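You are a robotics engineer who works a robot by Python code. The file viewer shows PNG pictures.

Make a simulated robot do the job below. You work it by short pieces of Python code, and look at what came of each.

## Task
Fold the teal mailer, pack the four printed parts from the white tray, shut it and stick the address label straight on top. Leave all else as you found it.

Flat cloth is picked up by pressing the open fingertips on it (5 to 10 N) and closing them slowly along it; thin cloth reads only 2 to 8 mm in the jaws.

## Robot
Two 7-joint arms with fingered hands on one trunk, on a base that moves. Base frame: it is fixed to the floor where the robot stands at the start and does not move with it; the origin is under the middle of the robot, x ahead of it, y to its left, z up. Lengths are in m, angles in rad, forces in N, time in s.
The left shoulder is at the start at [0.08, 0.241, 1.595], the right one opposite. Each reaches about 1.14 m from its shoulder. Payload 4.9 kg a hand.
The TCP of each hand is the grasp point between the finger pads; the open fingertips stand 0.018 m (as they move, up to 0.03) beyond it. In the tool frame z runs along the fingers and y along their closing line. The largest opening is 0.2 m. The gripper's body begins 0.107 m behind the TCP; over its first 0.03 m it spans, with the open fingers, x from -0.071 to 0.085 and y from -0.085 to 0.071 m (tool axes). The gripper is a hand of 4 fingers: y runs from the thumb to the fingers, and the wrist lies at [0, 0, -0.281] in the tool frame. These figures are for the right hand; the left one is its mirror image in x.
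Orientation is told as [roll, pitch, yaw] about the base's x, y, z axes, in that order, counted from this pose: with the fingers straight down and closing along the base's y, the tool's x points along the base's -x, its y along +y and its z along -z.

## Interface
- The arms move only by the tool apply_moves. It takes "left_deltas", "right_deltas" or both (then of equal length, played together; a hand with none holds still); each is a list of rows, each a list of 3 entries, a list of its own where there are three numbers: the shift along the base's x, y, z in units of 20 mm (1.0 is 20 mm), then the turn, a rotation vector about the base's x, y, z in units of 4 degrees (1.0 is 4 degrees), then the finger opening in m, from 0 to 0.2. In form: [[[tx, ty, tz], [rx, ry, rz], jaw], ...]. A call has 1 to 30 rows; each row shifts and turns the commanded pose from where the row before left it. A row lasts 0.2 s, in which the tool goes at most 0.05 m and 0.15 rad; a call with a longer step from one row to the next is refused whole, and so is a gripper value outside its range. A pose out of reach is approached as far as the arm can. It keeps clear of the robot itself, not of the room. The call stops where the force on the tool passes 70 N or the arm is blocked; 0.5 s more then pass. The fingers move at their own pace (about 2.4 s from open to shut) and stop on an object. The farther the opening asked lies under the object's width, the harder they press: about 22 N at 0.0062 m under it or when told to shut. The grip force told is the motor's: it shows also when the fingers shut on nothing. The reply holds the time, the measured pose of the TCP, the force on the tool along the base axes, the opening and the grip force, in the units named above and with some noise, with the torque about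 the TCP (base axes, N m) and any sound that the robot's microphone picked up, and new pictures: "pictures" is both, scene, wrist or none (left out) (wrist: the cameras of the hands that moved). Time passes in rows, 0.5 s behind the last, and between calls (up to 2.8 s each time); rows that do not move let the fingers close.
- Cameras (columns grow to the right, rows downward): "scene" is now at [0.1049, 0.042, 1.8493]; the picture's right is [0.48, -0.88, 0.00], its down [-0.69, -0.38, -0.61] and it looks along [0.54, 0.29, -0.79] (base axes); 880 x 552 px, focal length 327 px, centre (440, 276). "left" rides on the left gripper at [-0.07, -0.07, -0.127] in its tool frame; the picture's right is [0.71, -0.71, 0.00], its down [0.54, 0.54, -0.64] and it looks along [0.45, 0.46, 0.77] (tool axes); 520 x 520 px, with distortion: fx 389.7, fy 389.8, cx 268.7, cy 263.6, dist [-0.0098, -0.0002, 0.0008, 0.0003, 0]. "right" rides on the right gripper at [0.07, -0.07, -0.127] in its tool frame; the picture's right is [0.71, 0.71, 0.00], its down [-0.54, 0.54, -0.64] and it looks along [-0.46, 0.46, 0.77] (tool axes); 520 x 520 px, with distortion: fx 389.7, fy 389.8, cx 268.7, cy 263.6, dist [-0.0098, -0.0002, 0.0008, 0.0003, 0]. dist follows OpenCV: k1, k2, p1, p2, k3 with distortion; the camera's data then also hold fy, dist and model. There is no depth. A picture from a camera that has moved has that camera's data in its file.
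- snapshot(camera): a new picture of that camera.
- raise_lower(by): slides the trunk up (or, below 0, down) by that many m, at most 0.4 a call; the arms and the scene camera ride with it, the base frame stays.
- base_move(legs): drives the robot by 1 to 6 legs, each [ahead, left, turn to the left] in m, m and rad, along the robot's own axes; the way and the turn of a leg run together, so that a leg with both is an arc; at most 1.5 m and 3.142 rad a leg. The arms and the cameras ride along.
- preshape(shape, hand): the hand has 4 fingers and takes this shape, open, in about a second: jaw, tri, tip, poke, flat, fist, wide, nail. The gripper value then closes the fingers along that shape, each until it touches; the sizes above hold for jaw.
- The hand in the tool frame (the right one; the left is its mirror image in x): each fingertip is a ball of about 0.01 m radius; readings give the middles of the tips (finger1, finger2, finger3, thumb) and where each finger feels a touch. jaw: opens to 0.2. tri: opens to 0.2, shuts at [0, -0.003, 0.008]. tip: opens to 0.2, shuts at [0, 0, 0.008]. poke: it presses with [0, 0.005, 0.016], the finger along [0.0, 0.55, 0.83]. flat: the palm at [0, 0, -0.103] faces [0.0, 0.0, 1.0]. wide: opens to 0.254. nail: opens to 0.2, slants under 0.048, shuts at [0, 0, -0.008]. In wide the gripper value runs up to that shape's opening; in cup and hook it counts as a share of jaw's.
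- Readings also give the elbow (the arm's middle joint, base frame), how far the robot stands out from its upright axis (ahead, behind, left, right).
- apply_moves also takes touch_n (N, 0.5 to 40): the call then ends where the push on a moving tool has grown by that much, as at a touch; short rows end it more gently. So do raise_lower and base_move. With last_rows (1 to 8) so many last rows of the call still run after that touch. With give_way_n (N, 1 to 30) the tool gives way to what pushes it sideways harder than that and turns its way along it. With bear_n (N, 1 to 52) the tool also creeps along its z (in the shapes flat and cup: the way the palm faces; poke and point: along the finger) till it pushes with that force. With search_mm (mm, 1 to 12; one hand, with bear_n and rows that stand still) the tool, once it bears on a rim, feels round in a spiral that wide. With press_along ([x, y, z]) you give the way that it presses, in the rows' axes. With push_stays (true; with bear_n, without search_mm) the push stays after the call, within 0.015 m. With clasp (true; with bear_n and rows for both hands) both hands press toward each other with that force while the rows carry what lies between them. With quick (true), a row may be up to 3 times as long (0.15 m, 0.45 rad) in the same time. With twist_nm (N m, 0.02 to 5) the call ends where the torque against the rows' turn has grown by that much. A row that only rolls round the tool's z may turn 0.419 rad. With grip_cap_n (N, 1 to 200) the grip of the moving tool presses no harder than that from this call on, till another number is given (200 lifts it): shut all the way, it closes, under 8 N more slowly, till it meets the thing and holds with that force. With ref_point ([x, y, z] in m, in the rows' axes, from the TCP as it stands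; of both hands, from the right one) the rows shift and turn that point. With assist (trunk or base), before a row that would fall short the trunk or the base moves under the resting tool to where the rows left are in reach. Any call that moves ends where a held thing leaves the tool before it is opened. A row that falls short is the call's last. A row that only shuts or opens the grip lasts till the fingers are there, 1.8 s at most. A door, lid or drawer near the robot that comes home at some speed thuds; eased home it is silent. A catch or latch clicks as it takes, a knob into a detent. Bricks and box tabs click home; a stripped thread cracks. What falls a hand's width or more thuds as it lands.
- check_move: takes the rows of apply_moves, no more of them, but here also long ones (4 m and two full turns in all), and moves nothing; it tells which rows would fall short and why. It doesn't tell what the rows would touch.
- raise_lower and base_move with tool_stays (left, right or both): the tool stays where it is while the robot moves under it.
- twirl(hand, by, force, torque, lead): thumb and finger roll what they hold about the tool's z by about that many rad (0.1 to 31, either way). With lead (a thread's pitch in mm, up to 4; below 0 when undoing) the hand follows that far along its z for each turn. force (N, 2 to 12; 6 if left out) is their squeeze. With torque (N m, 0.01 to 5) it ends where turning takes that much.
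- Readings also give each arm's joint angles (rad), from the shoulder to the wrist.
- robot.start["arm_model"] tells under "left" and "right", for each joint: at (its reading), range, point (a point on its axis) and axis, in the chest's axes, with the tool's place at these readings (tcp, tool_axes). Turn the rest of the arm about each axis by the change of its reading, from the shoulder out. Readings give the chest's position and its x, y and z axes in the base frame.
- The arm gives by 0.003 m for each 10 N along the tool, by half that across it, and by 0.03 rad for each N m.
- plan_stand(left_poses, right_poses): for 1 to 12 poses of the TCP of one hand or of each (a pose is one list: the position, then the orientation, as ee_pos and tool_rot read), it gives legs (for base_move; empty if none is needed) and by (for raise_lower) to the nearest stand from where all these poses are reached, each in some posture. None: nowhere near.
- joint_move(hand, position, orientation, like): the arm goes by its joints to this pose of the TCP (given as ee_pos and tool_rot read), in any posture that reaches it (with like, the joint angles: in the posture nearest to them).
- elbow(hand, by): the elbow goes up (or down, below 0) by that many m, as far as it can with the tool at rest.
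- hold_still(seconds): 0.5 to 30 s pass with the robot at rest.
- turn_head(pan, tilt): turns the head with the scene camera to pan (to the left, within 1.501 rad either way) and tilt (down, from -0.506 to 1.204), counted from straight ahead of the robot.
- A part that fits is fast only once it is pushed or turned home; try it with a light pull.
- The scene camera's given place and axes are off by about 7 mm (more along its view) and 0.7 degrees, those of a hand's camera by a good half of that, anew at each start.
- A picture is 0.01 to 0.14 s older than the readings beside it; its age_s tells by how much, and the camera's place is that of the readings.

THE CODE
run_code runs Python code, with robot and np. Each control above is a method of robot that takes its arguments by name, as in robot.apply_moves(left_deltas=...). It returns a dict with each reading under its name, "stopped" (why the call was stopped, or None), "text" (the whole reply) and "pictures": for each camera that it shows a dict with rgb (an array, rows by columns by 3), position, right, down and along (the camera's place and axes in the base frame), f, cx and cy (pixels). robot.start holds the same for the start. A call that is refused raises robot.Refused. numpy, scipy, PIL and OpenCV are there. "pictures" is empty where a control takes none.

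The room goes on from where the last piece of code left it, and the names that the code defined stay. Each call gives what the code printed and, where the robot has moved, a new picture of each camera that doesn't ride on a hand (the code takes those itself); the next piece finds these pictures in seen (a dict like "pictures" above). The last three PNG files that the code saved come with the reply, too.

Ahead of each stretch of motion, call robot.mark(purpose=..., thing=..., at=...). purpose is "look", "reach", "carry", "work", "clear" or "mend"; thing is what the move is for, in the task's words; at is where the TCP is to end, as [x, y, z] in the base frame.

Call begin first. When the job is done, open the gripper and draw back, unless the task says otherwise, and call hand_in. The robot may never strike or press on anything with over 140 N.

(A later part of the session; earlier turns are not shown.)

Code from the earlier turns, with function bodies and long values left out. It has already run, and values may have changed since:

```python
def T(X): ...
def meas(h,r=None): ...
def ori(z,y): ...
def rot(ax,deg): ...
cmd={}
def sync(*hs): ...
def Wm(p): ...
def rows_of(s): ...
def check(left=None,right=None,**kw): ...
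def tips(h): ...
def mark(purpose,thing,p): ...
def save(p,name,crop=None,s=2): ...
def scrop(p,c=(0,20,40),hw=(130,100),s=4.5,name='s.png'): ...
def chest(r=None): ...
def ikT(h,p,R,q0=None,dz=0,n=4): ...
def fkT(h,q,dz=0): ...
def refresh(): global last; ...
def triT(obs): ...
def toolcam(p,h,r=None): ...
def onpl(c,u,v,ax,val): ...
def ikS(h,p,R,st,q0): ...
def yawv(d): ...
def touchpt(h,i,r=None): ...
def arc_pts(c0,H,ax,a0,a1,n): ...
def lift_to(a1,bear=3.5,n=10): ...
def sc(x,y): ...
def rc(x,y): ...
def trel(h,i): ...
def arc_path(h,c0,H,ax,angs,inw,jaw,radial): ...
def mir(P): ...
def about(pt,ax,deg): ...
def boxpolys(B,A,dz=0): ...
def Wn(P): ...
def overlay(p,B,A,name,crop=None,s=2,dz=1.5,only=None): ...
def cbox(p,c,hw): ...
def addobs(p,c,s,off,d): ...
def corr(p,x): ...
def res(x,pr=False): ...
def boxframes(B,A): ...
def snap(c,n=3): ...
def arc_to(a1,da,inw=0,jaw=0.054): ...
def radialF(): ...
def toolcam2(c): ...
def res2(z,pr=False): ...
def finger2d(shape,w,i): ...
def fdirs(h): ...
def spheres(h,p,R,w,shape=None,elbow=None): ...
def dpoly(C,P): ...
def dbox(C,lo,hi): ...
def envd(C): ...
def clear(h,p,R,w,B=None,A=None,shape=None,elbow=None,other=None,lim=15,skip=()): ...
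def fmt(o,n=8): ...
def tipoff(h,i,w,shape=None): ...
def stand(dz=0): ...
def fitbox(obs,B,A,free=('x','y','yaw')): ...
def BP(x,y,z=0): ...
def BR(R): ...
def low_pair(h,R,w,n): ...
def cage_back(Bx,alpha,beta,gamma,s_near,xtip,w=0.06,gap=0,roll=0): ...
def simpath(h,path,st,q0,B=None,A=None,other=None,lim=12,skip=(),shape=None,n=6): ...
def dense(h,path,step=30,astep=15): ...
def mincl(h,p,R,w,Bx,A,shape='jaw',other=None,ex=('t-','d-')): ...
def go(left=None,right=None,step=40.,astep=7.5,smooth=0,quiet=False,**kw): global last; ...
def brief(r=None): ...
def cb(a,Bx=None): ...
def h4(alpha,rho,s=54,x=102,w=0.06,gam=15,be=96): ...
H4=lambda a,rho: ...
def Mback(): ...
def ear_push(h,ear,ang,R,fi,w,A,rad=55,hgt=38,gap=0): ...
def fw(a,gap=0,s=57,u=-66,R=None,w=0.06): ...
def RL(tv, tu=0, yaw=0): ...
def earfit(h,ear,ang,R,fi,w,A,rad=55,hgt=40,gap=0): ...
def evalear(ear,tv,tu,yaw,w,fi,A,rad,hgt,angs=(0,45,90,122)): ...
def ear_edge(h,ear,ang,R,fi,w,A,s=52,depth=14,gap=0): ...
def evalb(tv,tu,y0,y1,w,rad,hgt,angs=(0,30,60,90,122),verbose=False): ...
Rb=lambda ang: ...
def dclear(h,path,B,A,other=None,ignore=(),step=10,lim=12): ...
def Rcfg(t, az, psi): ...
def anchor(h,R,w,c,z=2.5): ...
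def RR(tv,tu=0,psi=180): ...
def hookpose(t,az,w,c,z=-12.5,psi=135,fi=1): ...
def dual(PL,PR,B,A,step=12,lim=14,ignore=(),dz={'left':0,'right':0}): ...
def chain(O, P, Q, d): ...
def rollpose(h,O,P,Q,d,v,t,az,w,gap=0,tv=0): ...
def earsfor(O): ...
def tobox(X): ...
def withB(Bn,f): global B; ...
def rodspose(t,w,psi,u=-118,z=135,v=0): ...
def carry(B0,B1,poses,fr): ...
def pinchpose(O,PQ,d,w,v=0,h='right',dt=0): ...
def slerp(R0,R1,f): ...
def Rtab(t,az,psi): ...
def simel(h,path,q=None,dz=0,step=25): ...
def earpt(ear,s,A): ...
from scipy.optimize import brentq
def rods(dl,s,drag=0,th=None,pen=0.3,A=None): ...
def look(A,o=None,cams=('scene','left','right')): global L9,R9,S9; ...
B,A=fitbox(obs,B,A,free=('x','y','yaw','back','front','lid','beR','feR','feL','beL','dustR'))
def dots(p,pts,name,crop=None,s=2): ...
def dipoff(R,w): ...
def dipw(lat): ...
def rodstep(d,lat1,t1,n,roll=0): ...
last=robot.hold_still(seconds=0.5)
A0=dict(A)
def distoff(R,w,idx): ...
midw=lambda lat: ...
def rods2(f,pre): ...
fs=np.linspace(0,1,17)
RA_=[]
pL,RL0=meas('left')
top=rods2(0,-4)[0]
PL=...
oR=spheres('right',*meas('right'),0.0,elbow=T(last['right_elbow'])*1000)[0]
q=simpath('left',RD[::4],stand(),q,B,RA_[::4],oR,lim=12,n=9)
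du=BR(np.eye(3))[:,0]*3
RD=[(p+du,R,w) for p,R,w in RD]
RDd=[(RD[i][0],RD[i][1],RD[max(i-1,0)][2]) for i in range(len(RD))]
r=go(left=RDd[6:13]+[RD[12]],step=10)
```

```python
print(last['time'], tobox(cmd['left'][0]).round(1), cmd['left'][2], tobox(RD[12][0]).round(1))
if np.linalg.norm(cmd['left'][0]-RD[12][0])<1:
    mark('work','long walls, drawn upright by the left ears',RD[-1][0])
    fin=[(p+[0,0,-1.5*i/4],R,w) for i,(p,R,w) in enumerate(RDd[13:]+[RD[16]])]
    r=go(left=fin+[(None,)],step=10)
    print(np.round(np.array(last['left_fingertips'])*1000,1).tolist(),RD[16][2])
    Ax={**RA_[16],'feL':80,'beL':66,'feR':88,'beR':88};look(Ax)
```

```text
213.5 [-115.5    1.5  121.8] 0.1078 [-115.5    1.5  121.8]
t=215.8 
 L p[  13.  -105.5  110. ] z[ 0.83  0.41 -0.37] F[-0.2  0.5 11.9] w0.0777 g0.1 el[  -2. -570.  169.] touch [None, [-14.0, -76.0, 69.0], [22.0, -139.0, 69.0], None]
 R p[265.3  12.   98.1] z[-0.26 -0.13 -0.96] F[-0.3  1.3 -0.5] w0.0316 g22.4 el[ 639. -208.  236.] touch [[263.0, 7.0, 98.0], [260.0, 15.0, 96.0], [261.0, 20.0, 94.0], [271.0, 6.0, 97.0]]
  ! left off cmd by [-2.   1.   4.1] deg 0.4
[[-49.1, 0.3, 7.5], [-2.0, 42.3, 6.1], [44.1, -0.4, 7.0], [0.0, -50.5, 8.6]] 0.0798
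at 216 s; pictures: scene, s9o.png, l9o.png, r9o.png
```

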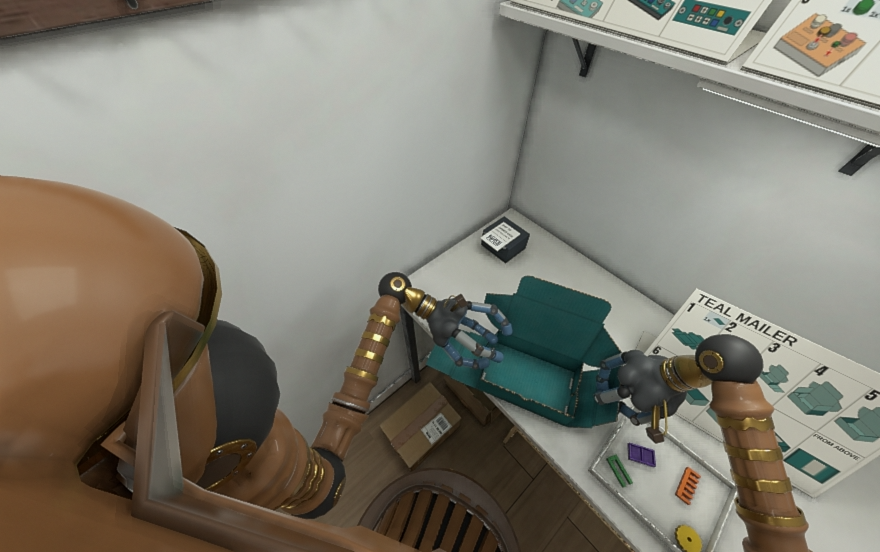

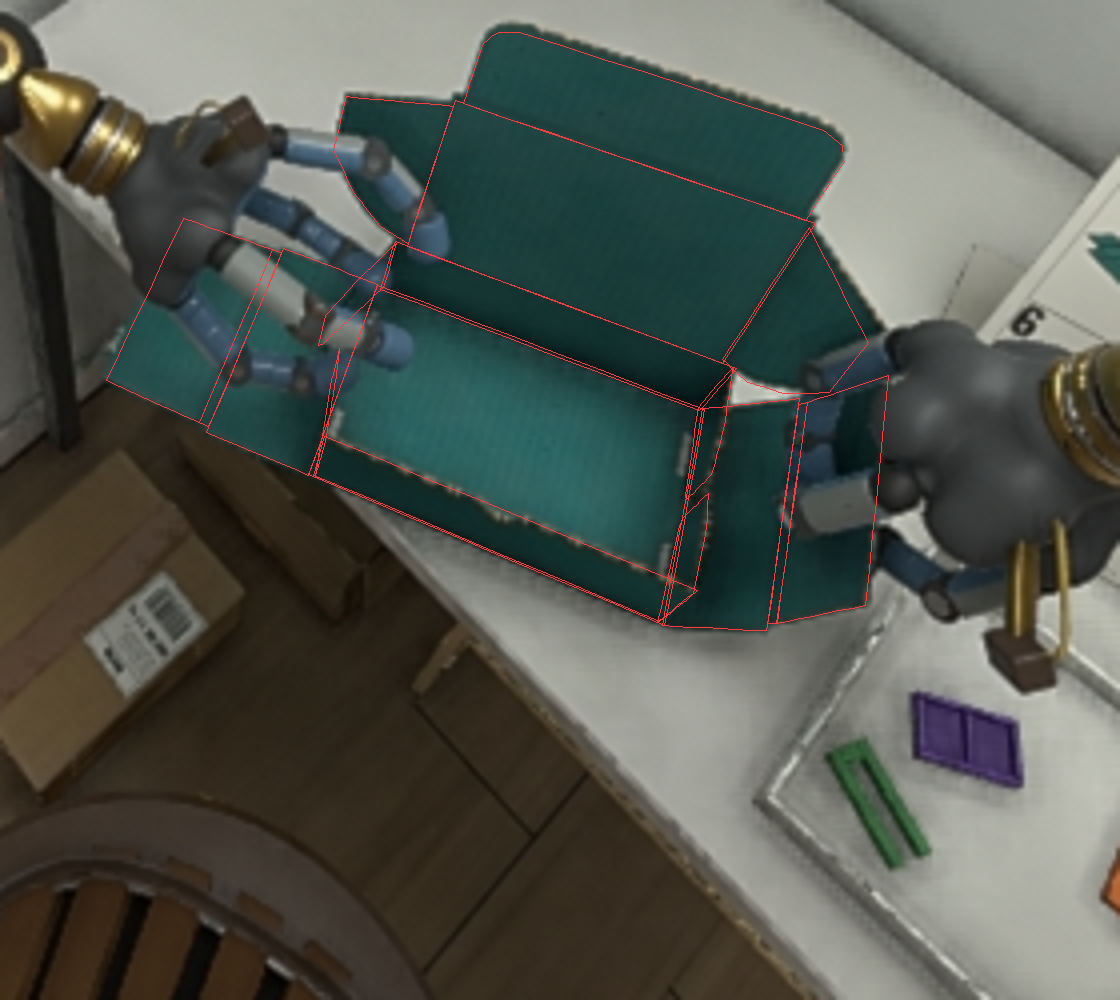

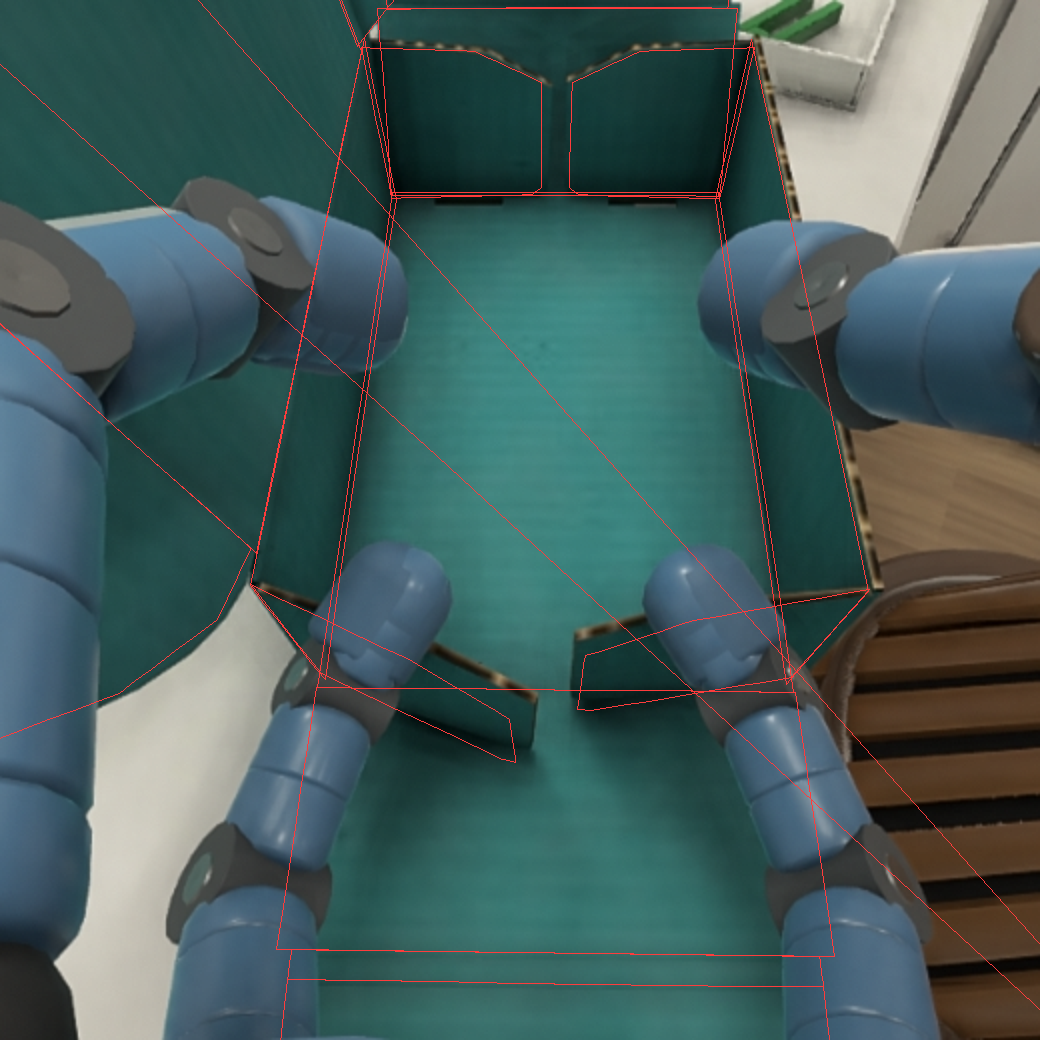

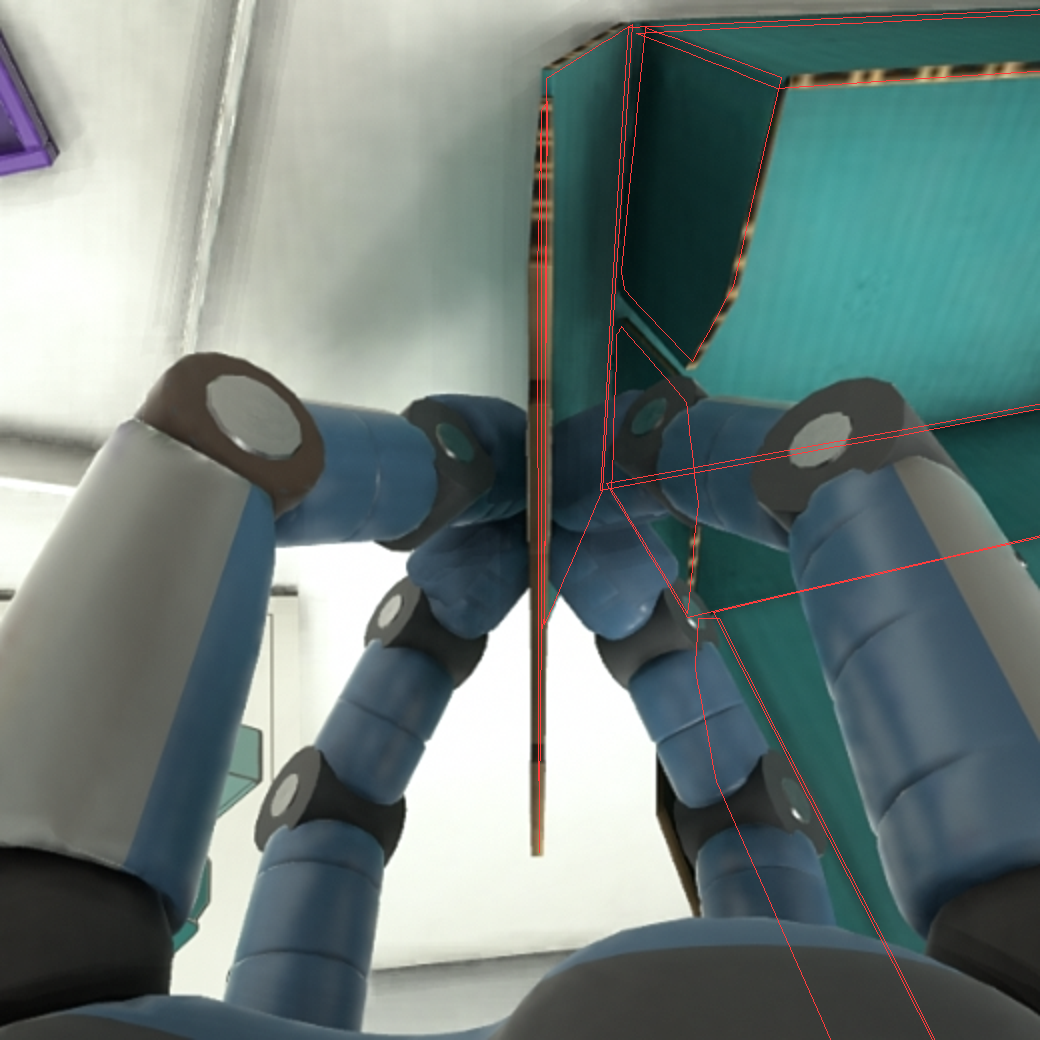

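```python
A0={**A0,'front':90,'back':90,'lid':-11,'feL':82,'beL':68,'feR':88,'beR':88,'dustR':45}
def roll2(h,O,P,Q,d,w,vc,tv,t=None,ogap=0,gap=0,tmax=58,az=0):
    s=1 if h=='right' else -1;Rb=BR(np.eye(3))
    X,n=chain(O,P,Q,d);c=X+(11.5+gap)*n;no=np.array([np.sin(np.radians(O)),-np.cos(np.radians(O))])
    def pose(t):
        R=rot(Rb[:,0],tv)@(Rcfg(t,az,135+az) if s>0 else Rcfg(t,180-az,45-az))
        o=np.array([Rb.T@R@tipoff(h,i,w) for i in range(4)]);o2=np.c_[o[:,0]*s,o[:,2]]
        k=int(np.argmin(o2[:2]@n));t2=c-o2[k];p=BP(s*(115.5+t2[0]),vc-o[:,1].mean(),t2[1])
        return p,R,((t2+o2[2:]-[0,1])@no).min()-11.5,(t2+o2).round()
    if t is None:
        f=lambda t:pose(t)[2]-ogap
        t=tmax if f(tmax)>0 else (brentq(f,0,tmax) if f(0)>0 else 0)
    p,R,g,tt=pose(t);k='LR'[s>0]
    return (p,R,w),{'out'+k:O,'top'+k:P,'in'+k:Q},'t%.0f ogap%.1f '%(t,g)+str(tt.astype(int).tolist())
spec=[(55,9,9,84,0.055,-14,5,32,0,10),(56,9,9,61,0.06,-14,8,46,0,1),(72,9,9,62,0.06,-14,10,54,0,0),(88,11,11,62,0.06,-14,12,None,3,0),(90,21,21,57,0.075,-12,14,None,3,0),(90,33,33,51,0.09,-9,15,None,2,0),(90,45,45,46,0.094,-8,15,None,1,0),(90,56,56,46,0.08,-6,15,None,0,0),(90,67,67,45,0.064,-4,15,None,0,0),(90,78,78,44,0.046,-2,15,None,0,0),(90,90,90,42,0.024,0,15,None,0,0)]
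PRo=[];ARo=[]
for s_ in spec:
    wp,a,txt=roll2('right',*s_);PRo.append(wp);ARo.append({**A0,**a});print(s_[:5],txt)
up=pinchpose(55,18,86,0.055,v=-12)
oL=spheres('left',*meas('left'),0.078,elbow=T(last['left_elbow'])*1000)[0]
q=simpath('right',[up]+PRo,stand(),np.array(last['right_joint angles']),B,[ARo[0]]+ARo,oL,lim=8,n=8)
check(right=[up]+PRo)
```

```text
(55, 9, 9, 84, 0.055) t32 ogap34.8 [[89, 136], [89, 140], [134, 112], [134, 108]]
(56, 9, 9, 61, 0.06) t46 ogap35.6 [[72, 114], [72, 122], [111, 82], [111, 74]]
(72, 9, 9, 62, 0.06) t54 ogap21.7 [[35, 138], [35, 148], [68, 103], [68, 93]]
(88, 11, 11, 62, 0.06) t58 ogap5.8 [[-9, 142], [-9, 154], [21, 107], [21, 95]]
(90, 21, 21, 57, 0.075) t46 ogap3.0 [[-32, 130], [-32, 146], [15, 99], [15, 83]]
(90, 33, 33, 51, 0.09) t40 ogap2.0 [[-46, 110], [-46, 130], [13, 82], [13, 61]]
(90, 45, 45, 46, 0.094) t38 ogap1.0 [[-51, 89], [-51, 110], [13, 62], [13, 41]]
(90, 56, 56, 46, 0.08) t25 ogap0.0 [[-53, 70], [-53, 89], [12, 60], [12, 42]]
(90, 67, 67, 45, 0.064) t11 ogap-0.0 [[-47, 53], [-47, 68], [12, 57], [11, 42]]
(90, 78, 78, 44, 0.046) t0 ogap-0.1 [[-35, 39], [-35, 51], [11, 51], [11, 39]]
(90, 90, 90, 42, 0.024) t15 ogap0.0 [[-19, 31], [-19, 39], [12, 31], [12, 23]]
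[289.  10. 156.] e0 q4 2.2 q6 -1.9 q7 -0.2 f2m-dustR:5
[330.  27. 131.] e0 q4 2.1 q6 -1.8 q7 -0.5 
[314.  19. 104.] e0 q4 1.9 q6 -1.7 q7 -0.7 f2d-inR:-2 f1m-inR:-1 f2t-inR:-1 f1d-inR:0 f1t-inR:1 f2m-inR:3
[278.   2. 126.] e0 q4 1.9 q6 -1.7 q7 -0.7 f1t-inR:-1 f2t-inR:-1 f1d-inR:2 f1m-inR:7 f2d-inR:7
[237. -18. 129.] e0 q4 1.9 q6 -1.7 q7 -0.7 f1t-inR:-1 f2t-inR:3 f1d-inR:5
[222. -23. 120.] e0 q4 2.1 q6 -1.6 q7 -0.6 f1t-inR:-1 f4t-topR:4 f4t-inR:5 f4t-outR:5 f1d-inR:7 f3m-dustR:7 f3d-dustR:7
[214. -24. 102.] e0 q4 2.1 q6 -1.6 q7 -0.6 f1t-inR:-1 f4t-outR:1 f4t-feR:3 f3t-outR:3 f3t-topR:3 f3t-inR:5 f4t-topR:5 f3t-beR:8
[211. -25.  82.] e0 q4 2.1 q6 -1.5 q7 -0.6 f1t-inR:-1 f3t-outR:0 f4t-outR:0 f3t-beR:2 f4t-feR:2 f3t-topR:4
[207. -24.  73.] e0 q4 2.2 q6 -1.6 q7 -0.4 f1t-inR:-1 f3t-outR:-1 f4t-outR:-1 f3t-beR:1 f4t-feR:1 f3t-topR:5 f1m-front:8 f1d-inR:8
[207. -22.  63.] e0 q4 2.2 q6 -1.7 q7 -0.3 f4t-outR:-1 f3t-outR:-1 f1t-inR:-1 f3t-beR:0 f4t-feR:0 f1m-front:4 f3t-topR:7 f3d-outR:7
[210. -19.  53.] e0 q4 2.2 q6 -1.8 q7 -0.3 f3t-outR:-1 f4t-outR:-1 f1t-inR:-1 f3t-beR:0 f4t-feR:0 f1m-front:3 f1p-front:3 f2t-inR:4
[219. -12.  39.] e0 q4 2.1 q6 -1.6 q7 -0.4 palm-dustR:-1 f2t-inR:-1 f1t-inR:-1 f3t-outR:-1 f4t-outR:-1 f4t-feR:-0 f3t-beR:-0 f1d-inR:4
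23 rows: every row is in reach
right fingertips at the last pose, as now bent (base frame): [[0.728, 0.218, 0.888], [0.739, 0.227, 0.891], [0.751, 0.217, 0.887], [0.739, 0.204, 0.882]]
at 216 s; pictures: scene
```

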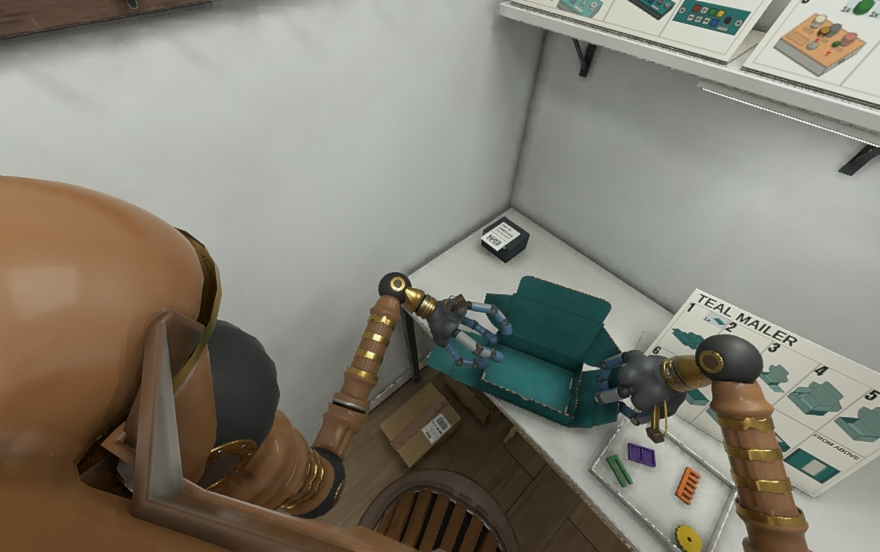

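```python
spec=[(55,9,9,88,0.055,-14,5,32,0,10),(56,9,9,61,0.06,-14,8,46,0,3),(72,9,9,61,0.06,-14,10,54,0,0),(88,11,11,61,0.06,-14,11,None,3,0),(90,21,21,56,0.08,-11,12,None,3,0),(90,33,33,50,0.10,-5,12,None,2,0),(90,45,45,46,0.10,-3,11,None,1,0)]
PRo=[];ARo=[]
for s_ in spec:
    wp,a,txt=roll2('right',*s_);PRo.append(wp);ARo.append({**A0,**a});print(s_[:5],txt)
up=pinchpose(55,18,92,0.055,v=-12)
q=simpath('right',PRo[3:],stand(),np.array(last['right_joint angles']),B,ARo[3:],oL,lim=6,n=8)
sync('right');p0,R0,_=cmd['right']
mark('work','right side of the mailer, rolled over the ears',PRo[-1][0])
r=go(right=[(p0,R0,0.055),(p0+BR(np.eye(3))@[3,-4,4],R0,0.055),up+(22,),PRo[0]+(22,)]+PRo[1:6],step=16,grip_cap_n=8)
look(ARo[5])
```

```text
(55, 9, 9, 88, 0.055) t32 ogap33.5 [[91, 140], [91, 144], [136, 116], [136, 112]]
(56, 9, 9, 61, 0.06) t46 ogap37.5 [[74, 114], [74, 122], [113, 81], [113, 74]]
(72, 9, 9, 61, 0.06) t54 ogap22.0 [[35, 137], [35, 147], [68, 102], [68, 92]]
(88, 11, 11, 61, 0.06) t58 ogap6.2 [[-9, 141], [-9, 152], [21, 105], [21, 94]]
(90, 21, 21, 56, 0.08) t49 ogap3.0 [[-31, 129], [-31, 144], [15, 91], [15, 76]]
(90, 33, 33, 50, 0.1) t47 ogap2.0 [[-45, 110], [-45, 127], [14, 67], [14, 49]]
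(90, 45, 45, 46, 0.1) t42 ogap1.0 [[-51, 89], [-51, 106], [13, 50], [13, 34]]
[238. -17. 127.] e0 q4 1.9 q6 -1.6 q7 -0.7 f1t-inR:-1 f2t-inR:3 f1d-inR:5
[222. -22. 115.] e0 q4 2.0 q6 -1.6 q7 -0.6 f1t-inR:-1 f4t-outR:2 f4t-topR:2 f4t-inR:5 f4t-feR:6
[213. -20.  94.] e0 q4 2.0 q6 -1.6 q7 -0.6 f1t-inR:-1 f3t-outR:1 f4t-outR:1 f3t-topR:2 f4t-feR:3 f3t-beR:3
[209. -20.  76.] e0 q4 2.0 q6 -1.6 q7 -0.6 f1t-inR:-1 f3t-outR:0 f4t-outR:0 f4t-feR:2 f3t-beR:2
t=221.7 
 L p[  11.8 -103.8  117. ] z[ 0.83  0.41 -0.38] F[-3.3  0.5 31.8] w0.0796 g0.1 el[  -1. -568.  167.] touch [None, [-18.0, -72.0, 72.0], [22.0, -140.0, 70.0], None]
 R p[214.7 -19.9  93.6] z[-0.72 -0.19 -0.67] F[ 0.6 -0.4  1. ] w0.1041 g0.0 el[ 679. -283.  228.] touch [[198.0, -94.0, 104.0], None, None, None]
at 222 s; pictures: scene, s9o.png, l9o.png, r9o.png
```

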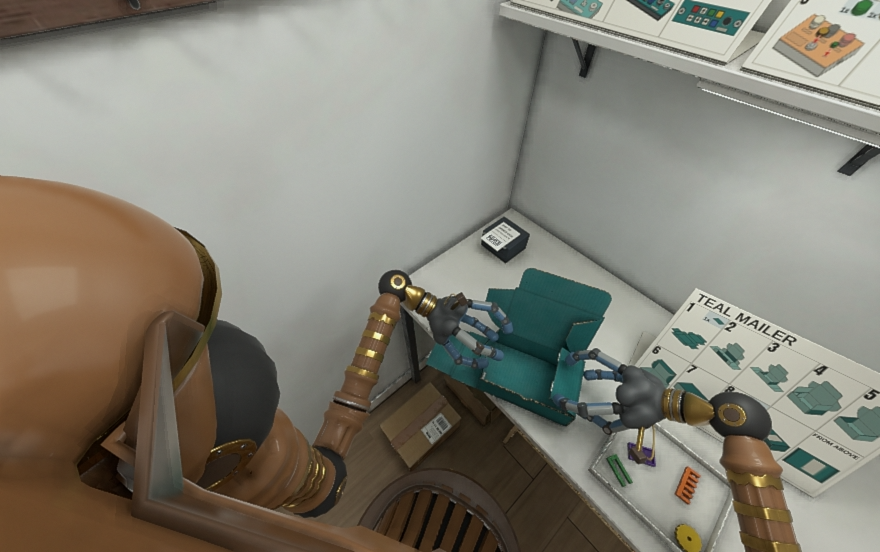

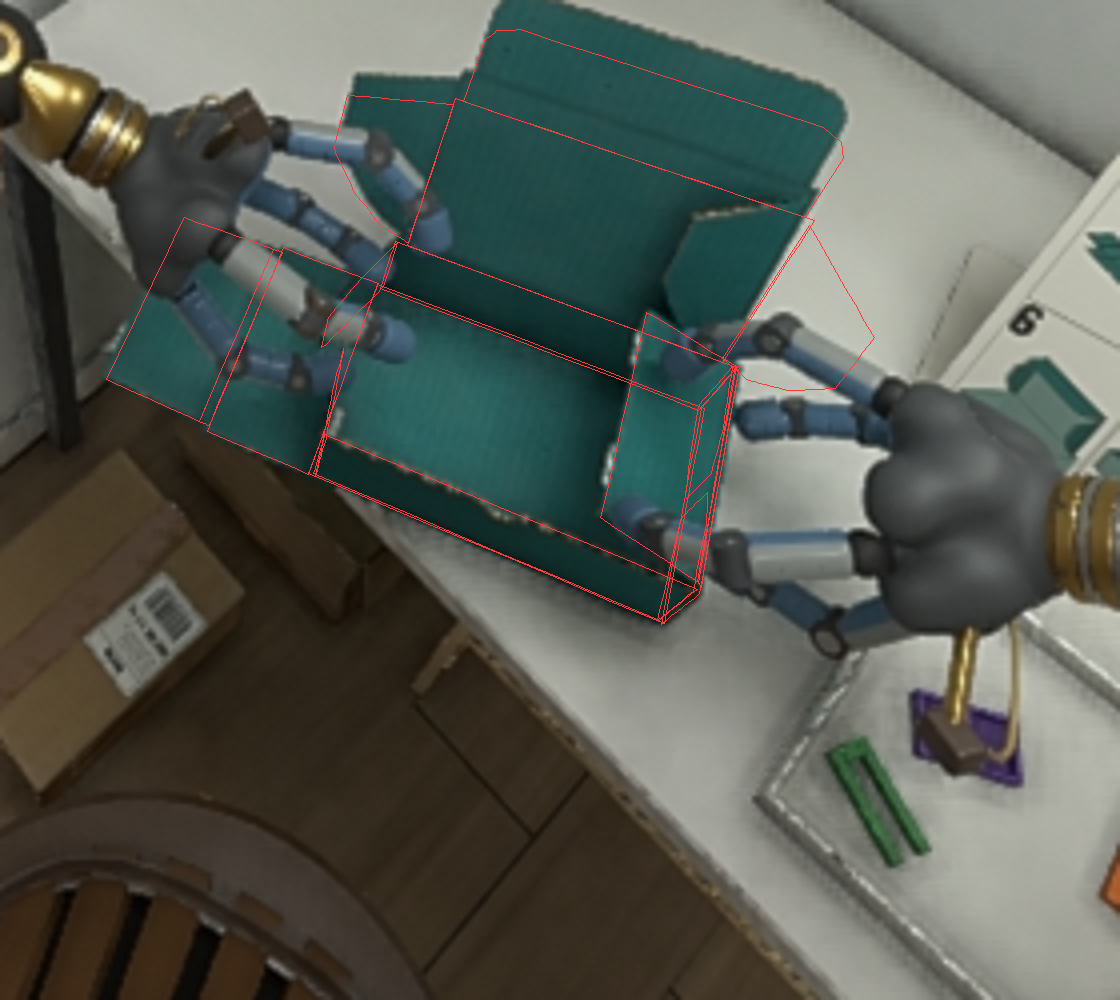

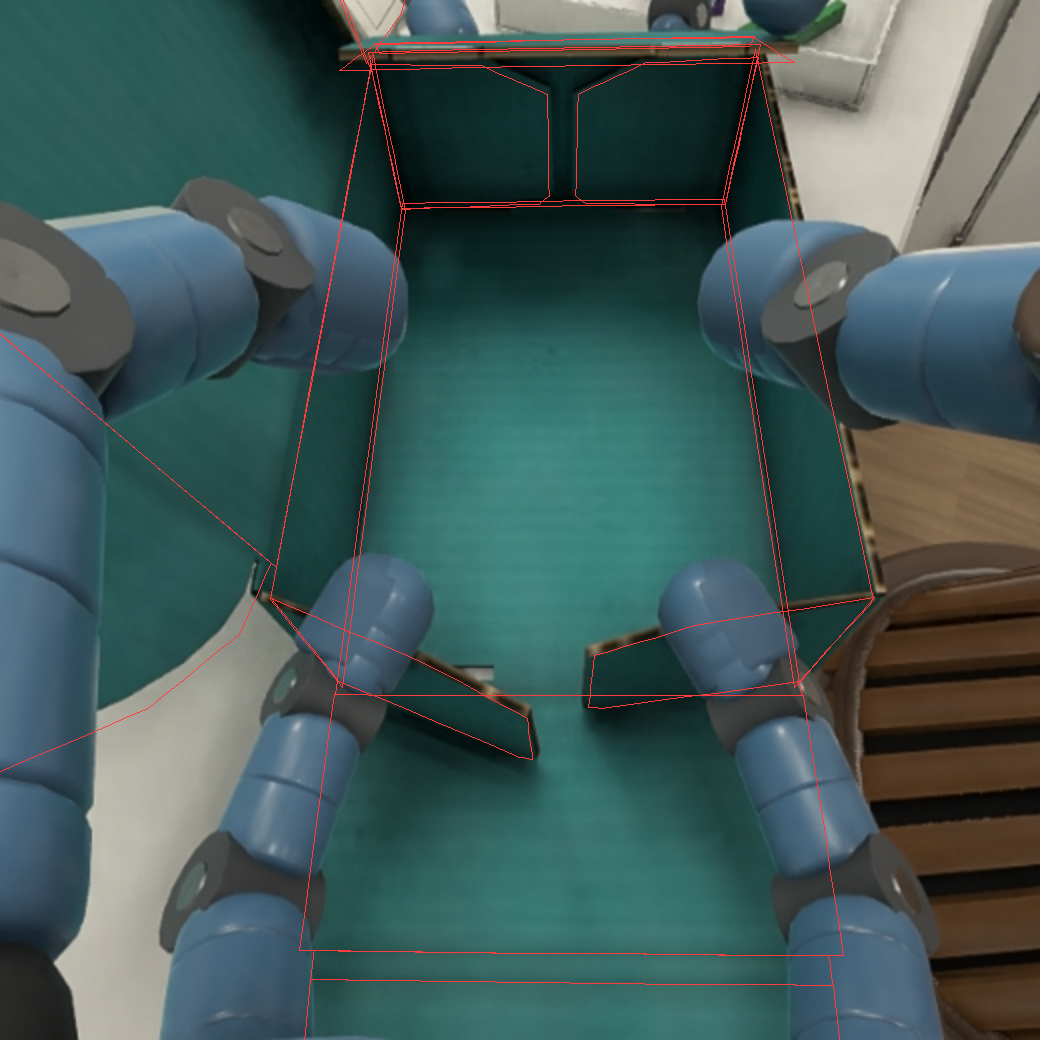

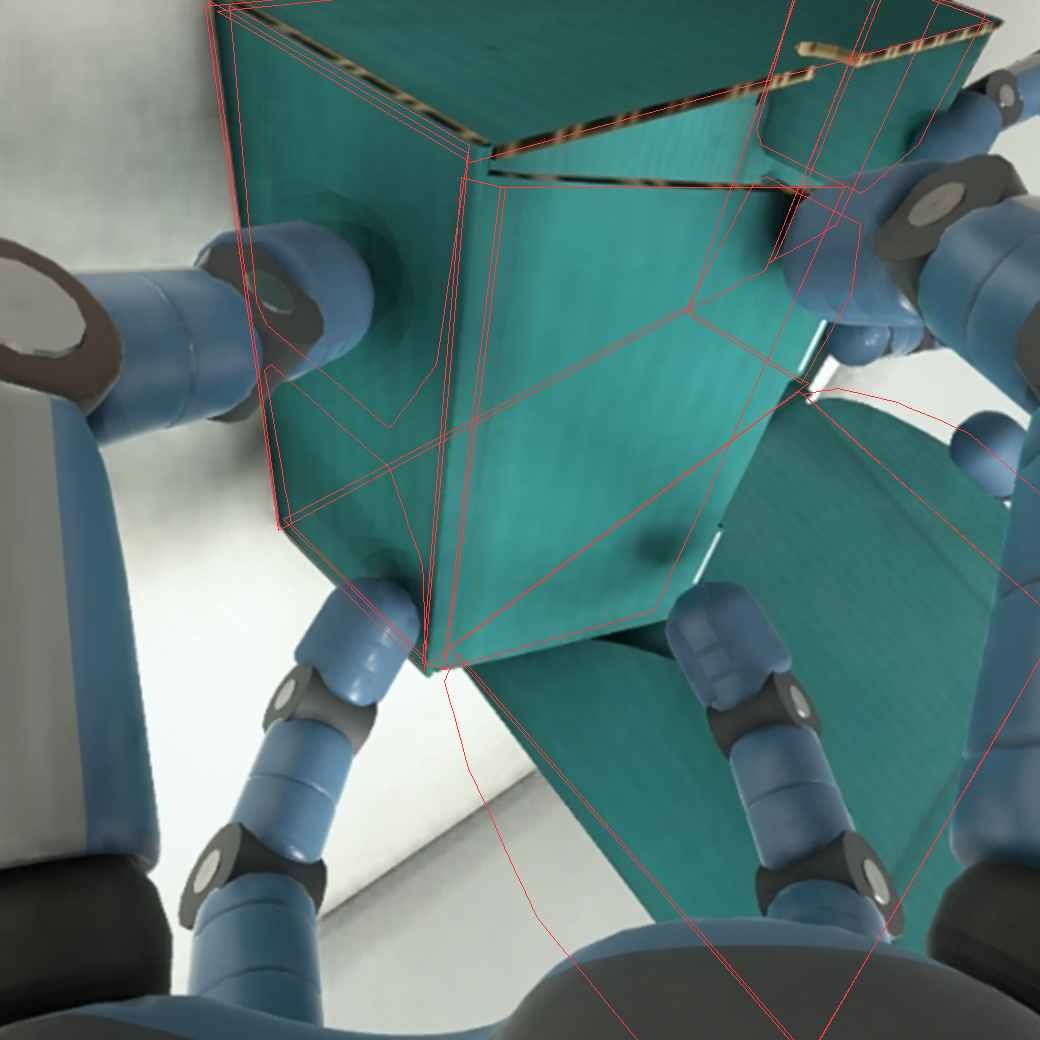

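```python
L10=snap('left',6);save(L10,'l10.png',(160,0,410,125),5)
R10=snap('right',6);save(R10,'r10.png',(90,0,330,120),5)
S10=snap('scene',8);c=cbox(S10,BP(70,20,70),(45,50));save(S10,'s10.png',c,10)
last=robot.hold_still(seconds=0.5);brief();print(np.round(np.array(last['left_fingertips'])*1000,1).tolist(), last['chest position'])
```

```text
t=222.3 
 L p[  11.9 -103.8  116.5] z[ 0.83  0.41 -0.38] F[-3.9  0.7 30.4] w0.0798 g0.0 el[  -1. -566.  170.] touch [None, [-18.0, -72.0, 71.0], [22.0, -140.0, 70.0], None]
 R p[214.9 -20.2  94.1] z[-0.72 -0.19 -0.67] F[ 1.1 -0.5  2.6] w0.1003 g0.0 el[ 679. -283.  228.] touch [[199.0, -84.0, 100.0], None, None, None]
[[-49.1, 0.3, 7.5], [-1.3, 49.4, 8.2], [50.2, 0.5, 8.5], [0.0, -50.5, 8.6]] [0.2585, 0.0221, 1.4671]
at 222 s; pictures: scene, l10.png, r10.png, s10.png
```

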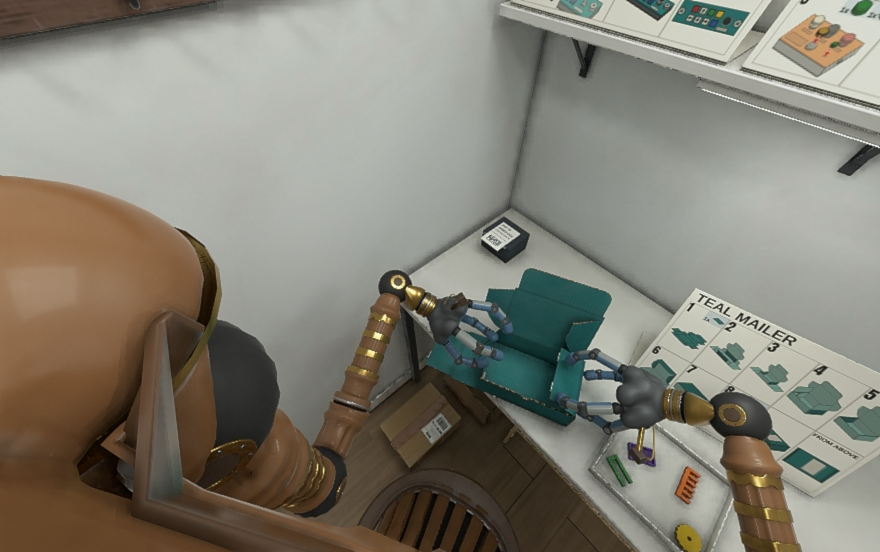

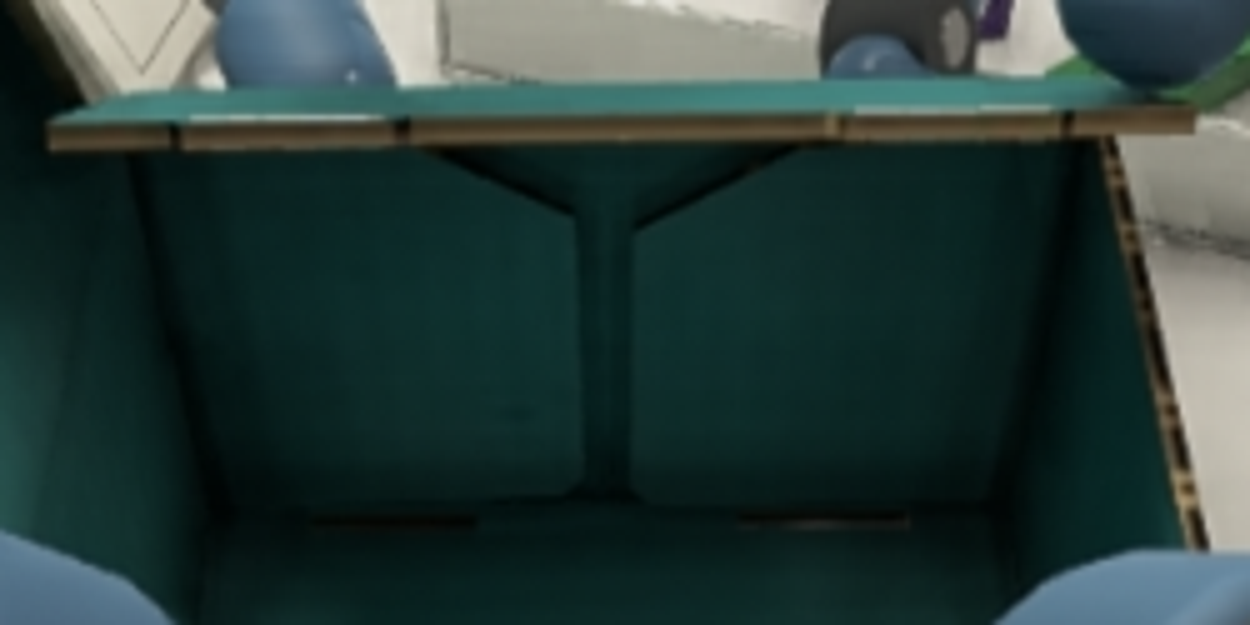

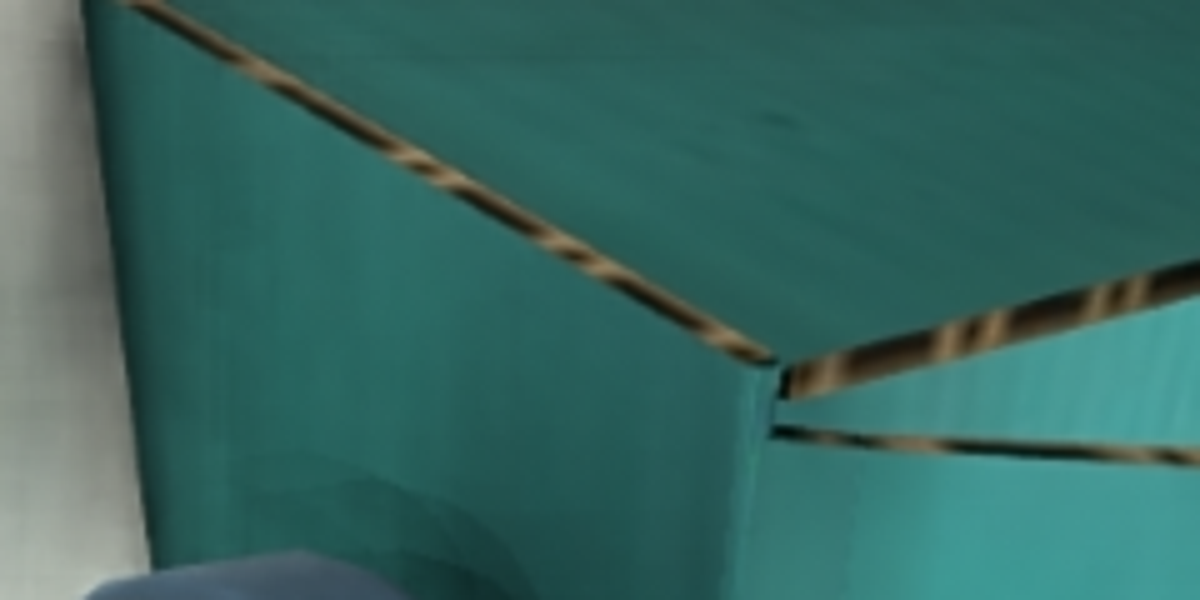

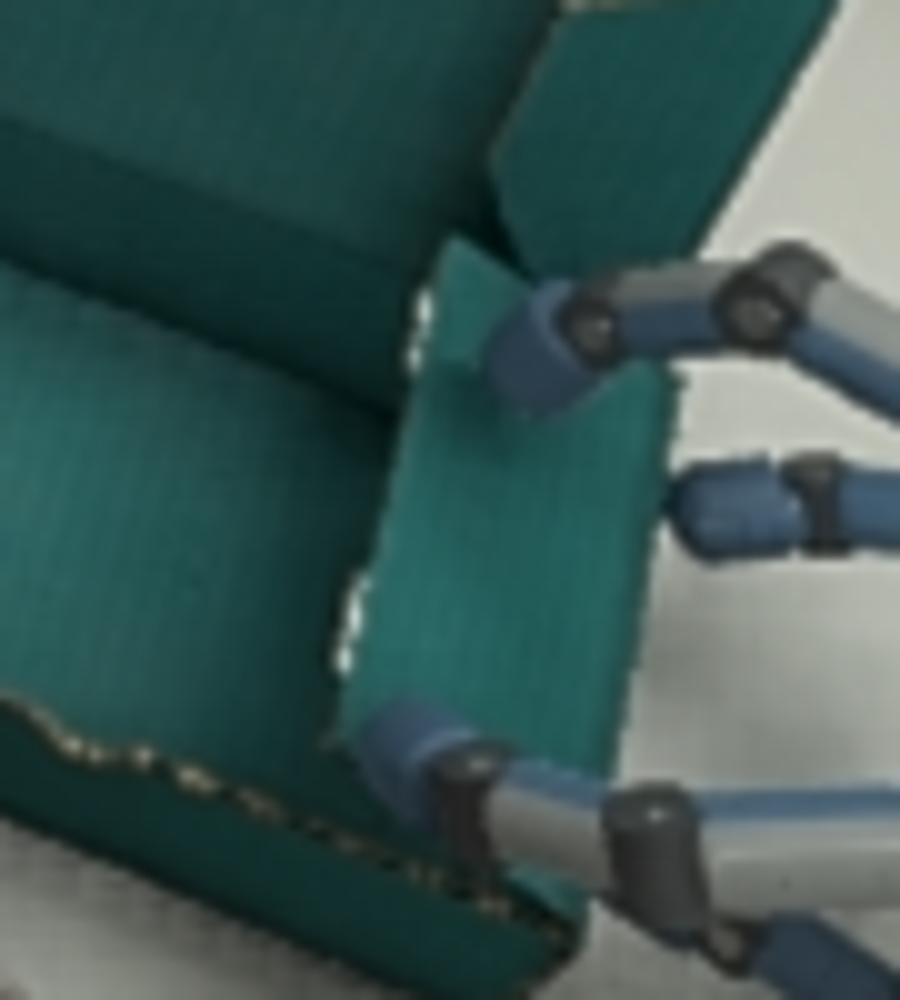

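```python
spec=[(90,45,45,46,0.10,-3,11,None,1,0),(90,51,51,46,0.092,-2,11,None,0,0),(90,56,56,46,0.083,-1,11,None,0,0),(90,62,62,46,0.074,0,11,None,0,0),(90,67,67,46,0.065,1,11,None,0,0)]
PRo=[];ARo=[]
for s_ in spec:
    wp,a,txt=roll2('right',*s_);PRo.append(wp);ARo.append({**A0,**a,'dustR':70});print(s_[:5],txt)
q=simpath('right',PRo,stand(),np.array(last['right_joint angles']),B,ARo,oL,lim=6,n=8)
r=go(left=[(None,None,0.071)]+[(None,)]*4,right=PRo,step=10)
print(np.round(np.array(last['right_fingertips'])*1000,1).tolist(),np.round(np.array(last['left_fingertips'])*1000,1).tolist())
look(ARo[-1])
```

```text
(90, 45, 45, 46, 0.1) t42 ogap1.0 [[-51, 89], [-51, 106], [13, 50], [13, 34]]
(90, 51, 51, 46, 0.092) t36 ogap-0.0 [[-53, 79], [-53, 94], [11, 49], [11, 34]]
(90, 56, 56, 46, 0.083) t28 ogap0.0 [[-53, 70], [-53, 84], [12, 51], [12, 37]]
(90, 62, 62, 46, 0.074) t21 ogap0.0 [[-51, 60], [-51, 73], [12, 50], [12, 37]]
(90, 67, 67, 46, 0.065) t11 ogap-0.0 [[-48, 52], [-48, 64], [12, 52], [11, 41]]
[209. -20.  76.] e0 q4 2.0 q6 -1.4 q7 -0.5 f2p-dustR:-3 f1t-inR:-1 f3t-outR:0 f4t-outR:0 f4t-feR:2 f3t-beR:2
[206. -20.  71.] e0 q4 2.1 q6 -1.4 q7 -0.4 f1t-inR:-1 f3t-outR:-1 f4t-outR:-1 f4t-feR:1 f3t-beR:1 f2p-dustR:2
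[205. -19.  68.] e0 q4 2.1 q6 -1.5 q7 -0.3 f1t-inR:-1 f4t-outR:-1 f3t-outR:-1 f4t-feR:1 f3t-beR:1 palm-dustR:5
[205. -18.  63.] e0 q4 2.1 q6 -1.5 q7 -0.2 palm-dustR:-10 f1t-inR:-1 f3t-outR:-1 f4t-outR:-1 f4t-feR:0 f3t-beR:1
[205. -17.  60.] e0 q4 2.1 q6 -1.6 q7 -0.1 palm-dustR:-22 f3t-outR:-1 f4t-outR:-1 f1t-inR:-1 f4t-feR:0 f3t-beR:1
t=225.0 
 L p[  12.3 -105.5  111.1] z[ 0.84  0.4  -0.37] F[-1.1 -2.6 16.7] w0.0714 g0.1 el[  -2. -567.  166.] touch [None, [-7.0, -78.0, 68.0], [21.0, -141.0, 69.0], None]
 R p[205.4 -16.4  62. ] z[-0.25  0.09 -0.96] F[1.2 0.5 1.1] w0.0653 g6.1 el[ 610. -252.  202.] touch [[194.0, -47.0, 44.0], None, [209.0, 15.0, 58.0], [231.0, -32.0, 45.0]]
  ! left off cmd by [-2.7  1.   5.2] deg 0.3
[[34.8, 1.7, 5.4], [0.6, 33.9, 5.2], [-37.3, -1.0, 5.8], [-0.1, -38.8, 6.6]] [[-44.6, 0.2, 8.3], [1.0, 43.3, 7.9], [43.7, -1.1, 7.6], [0.0, -45.0, 8.3]]
at 225 s; pictures: scene, s9o.png, l9o.png, r9o.png
```

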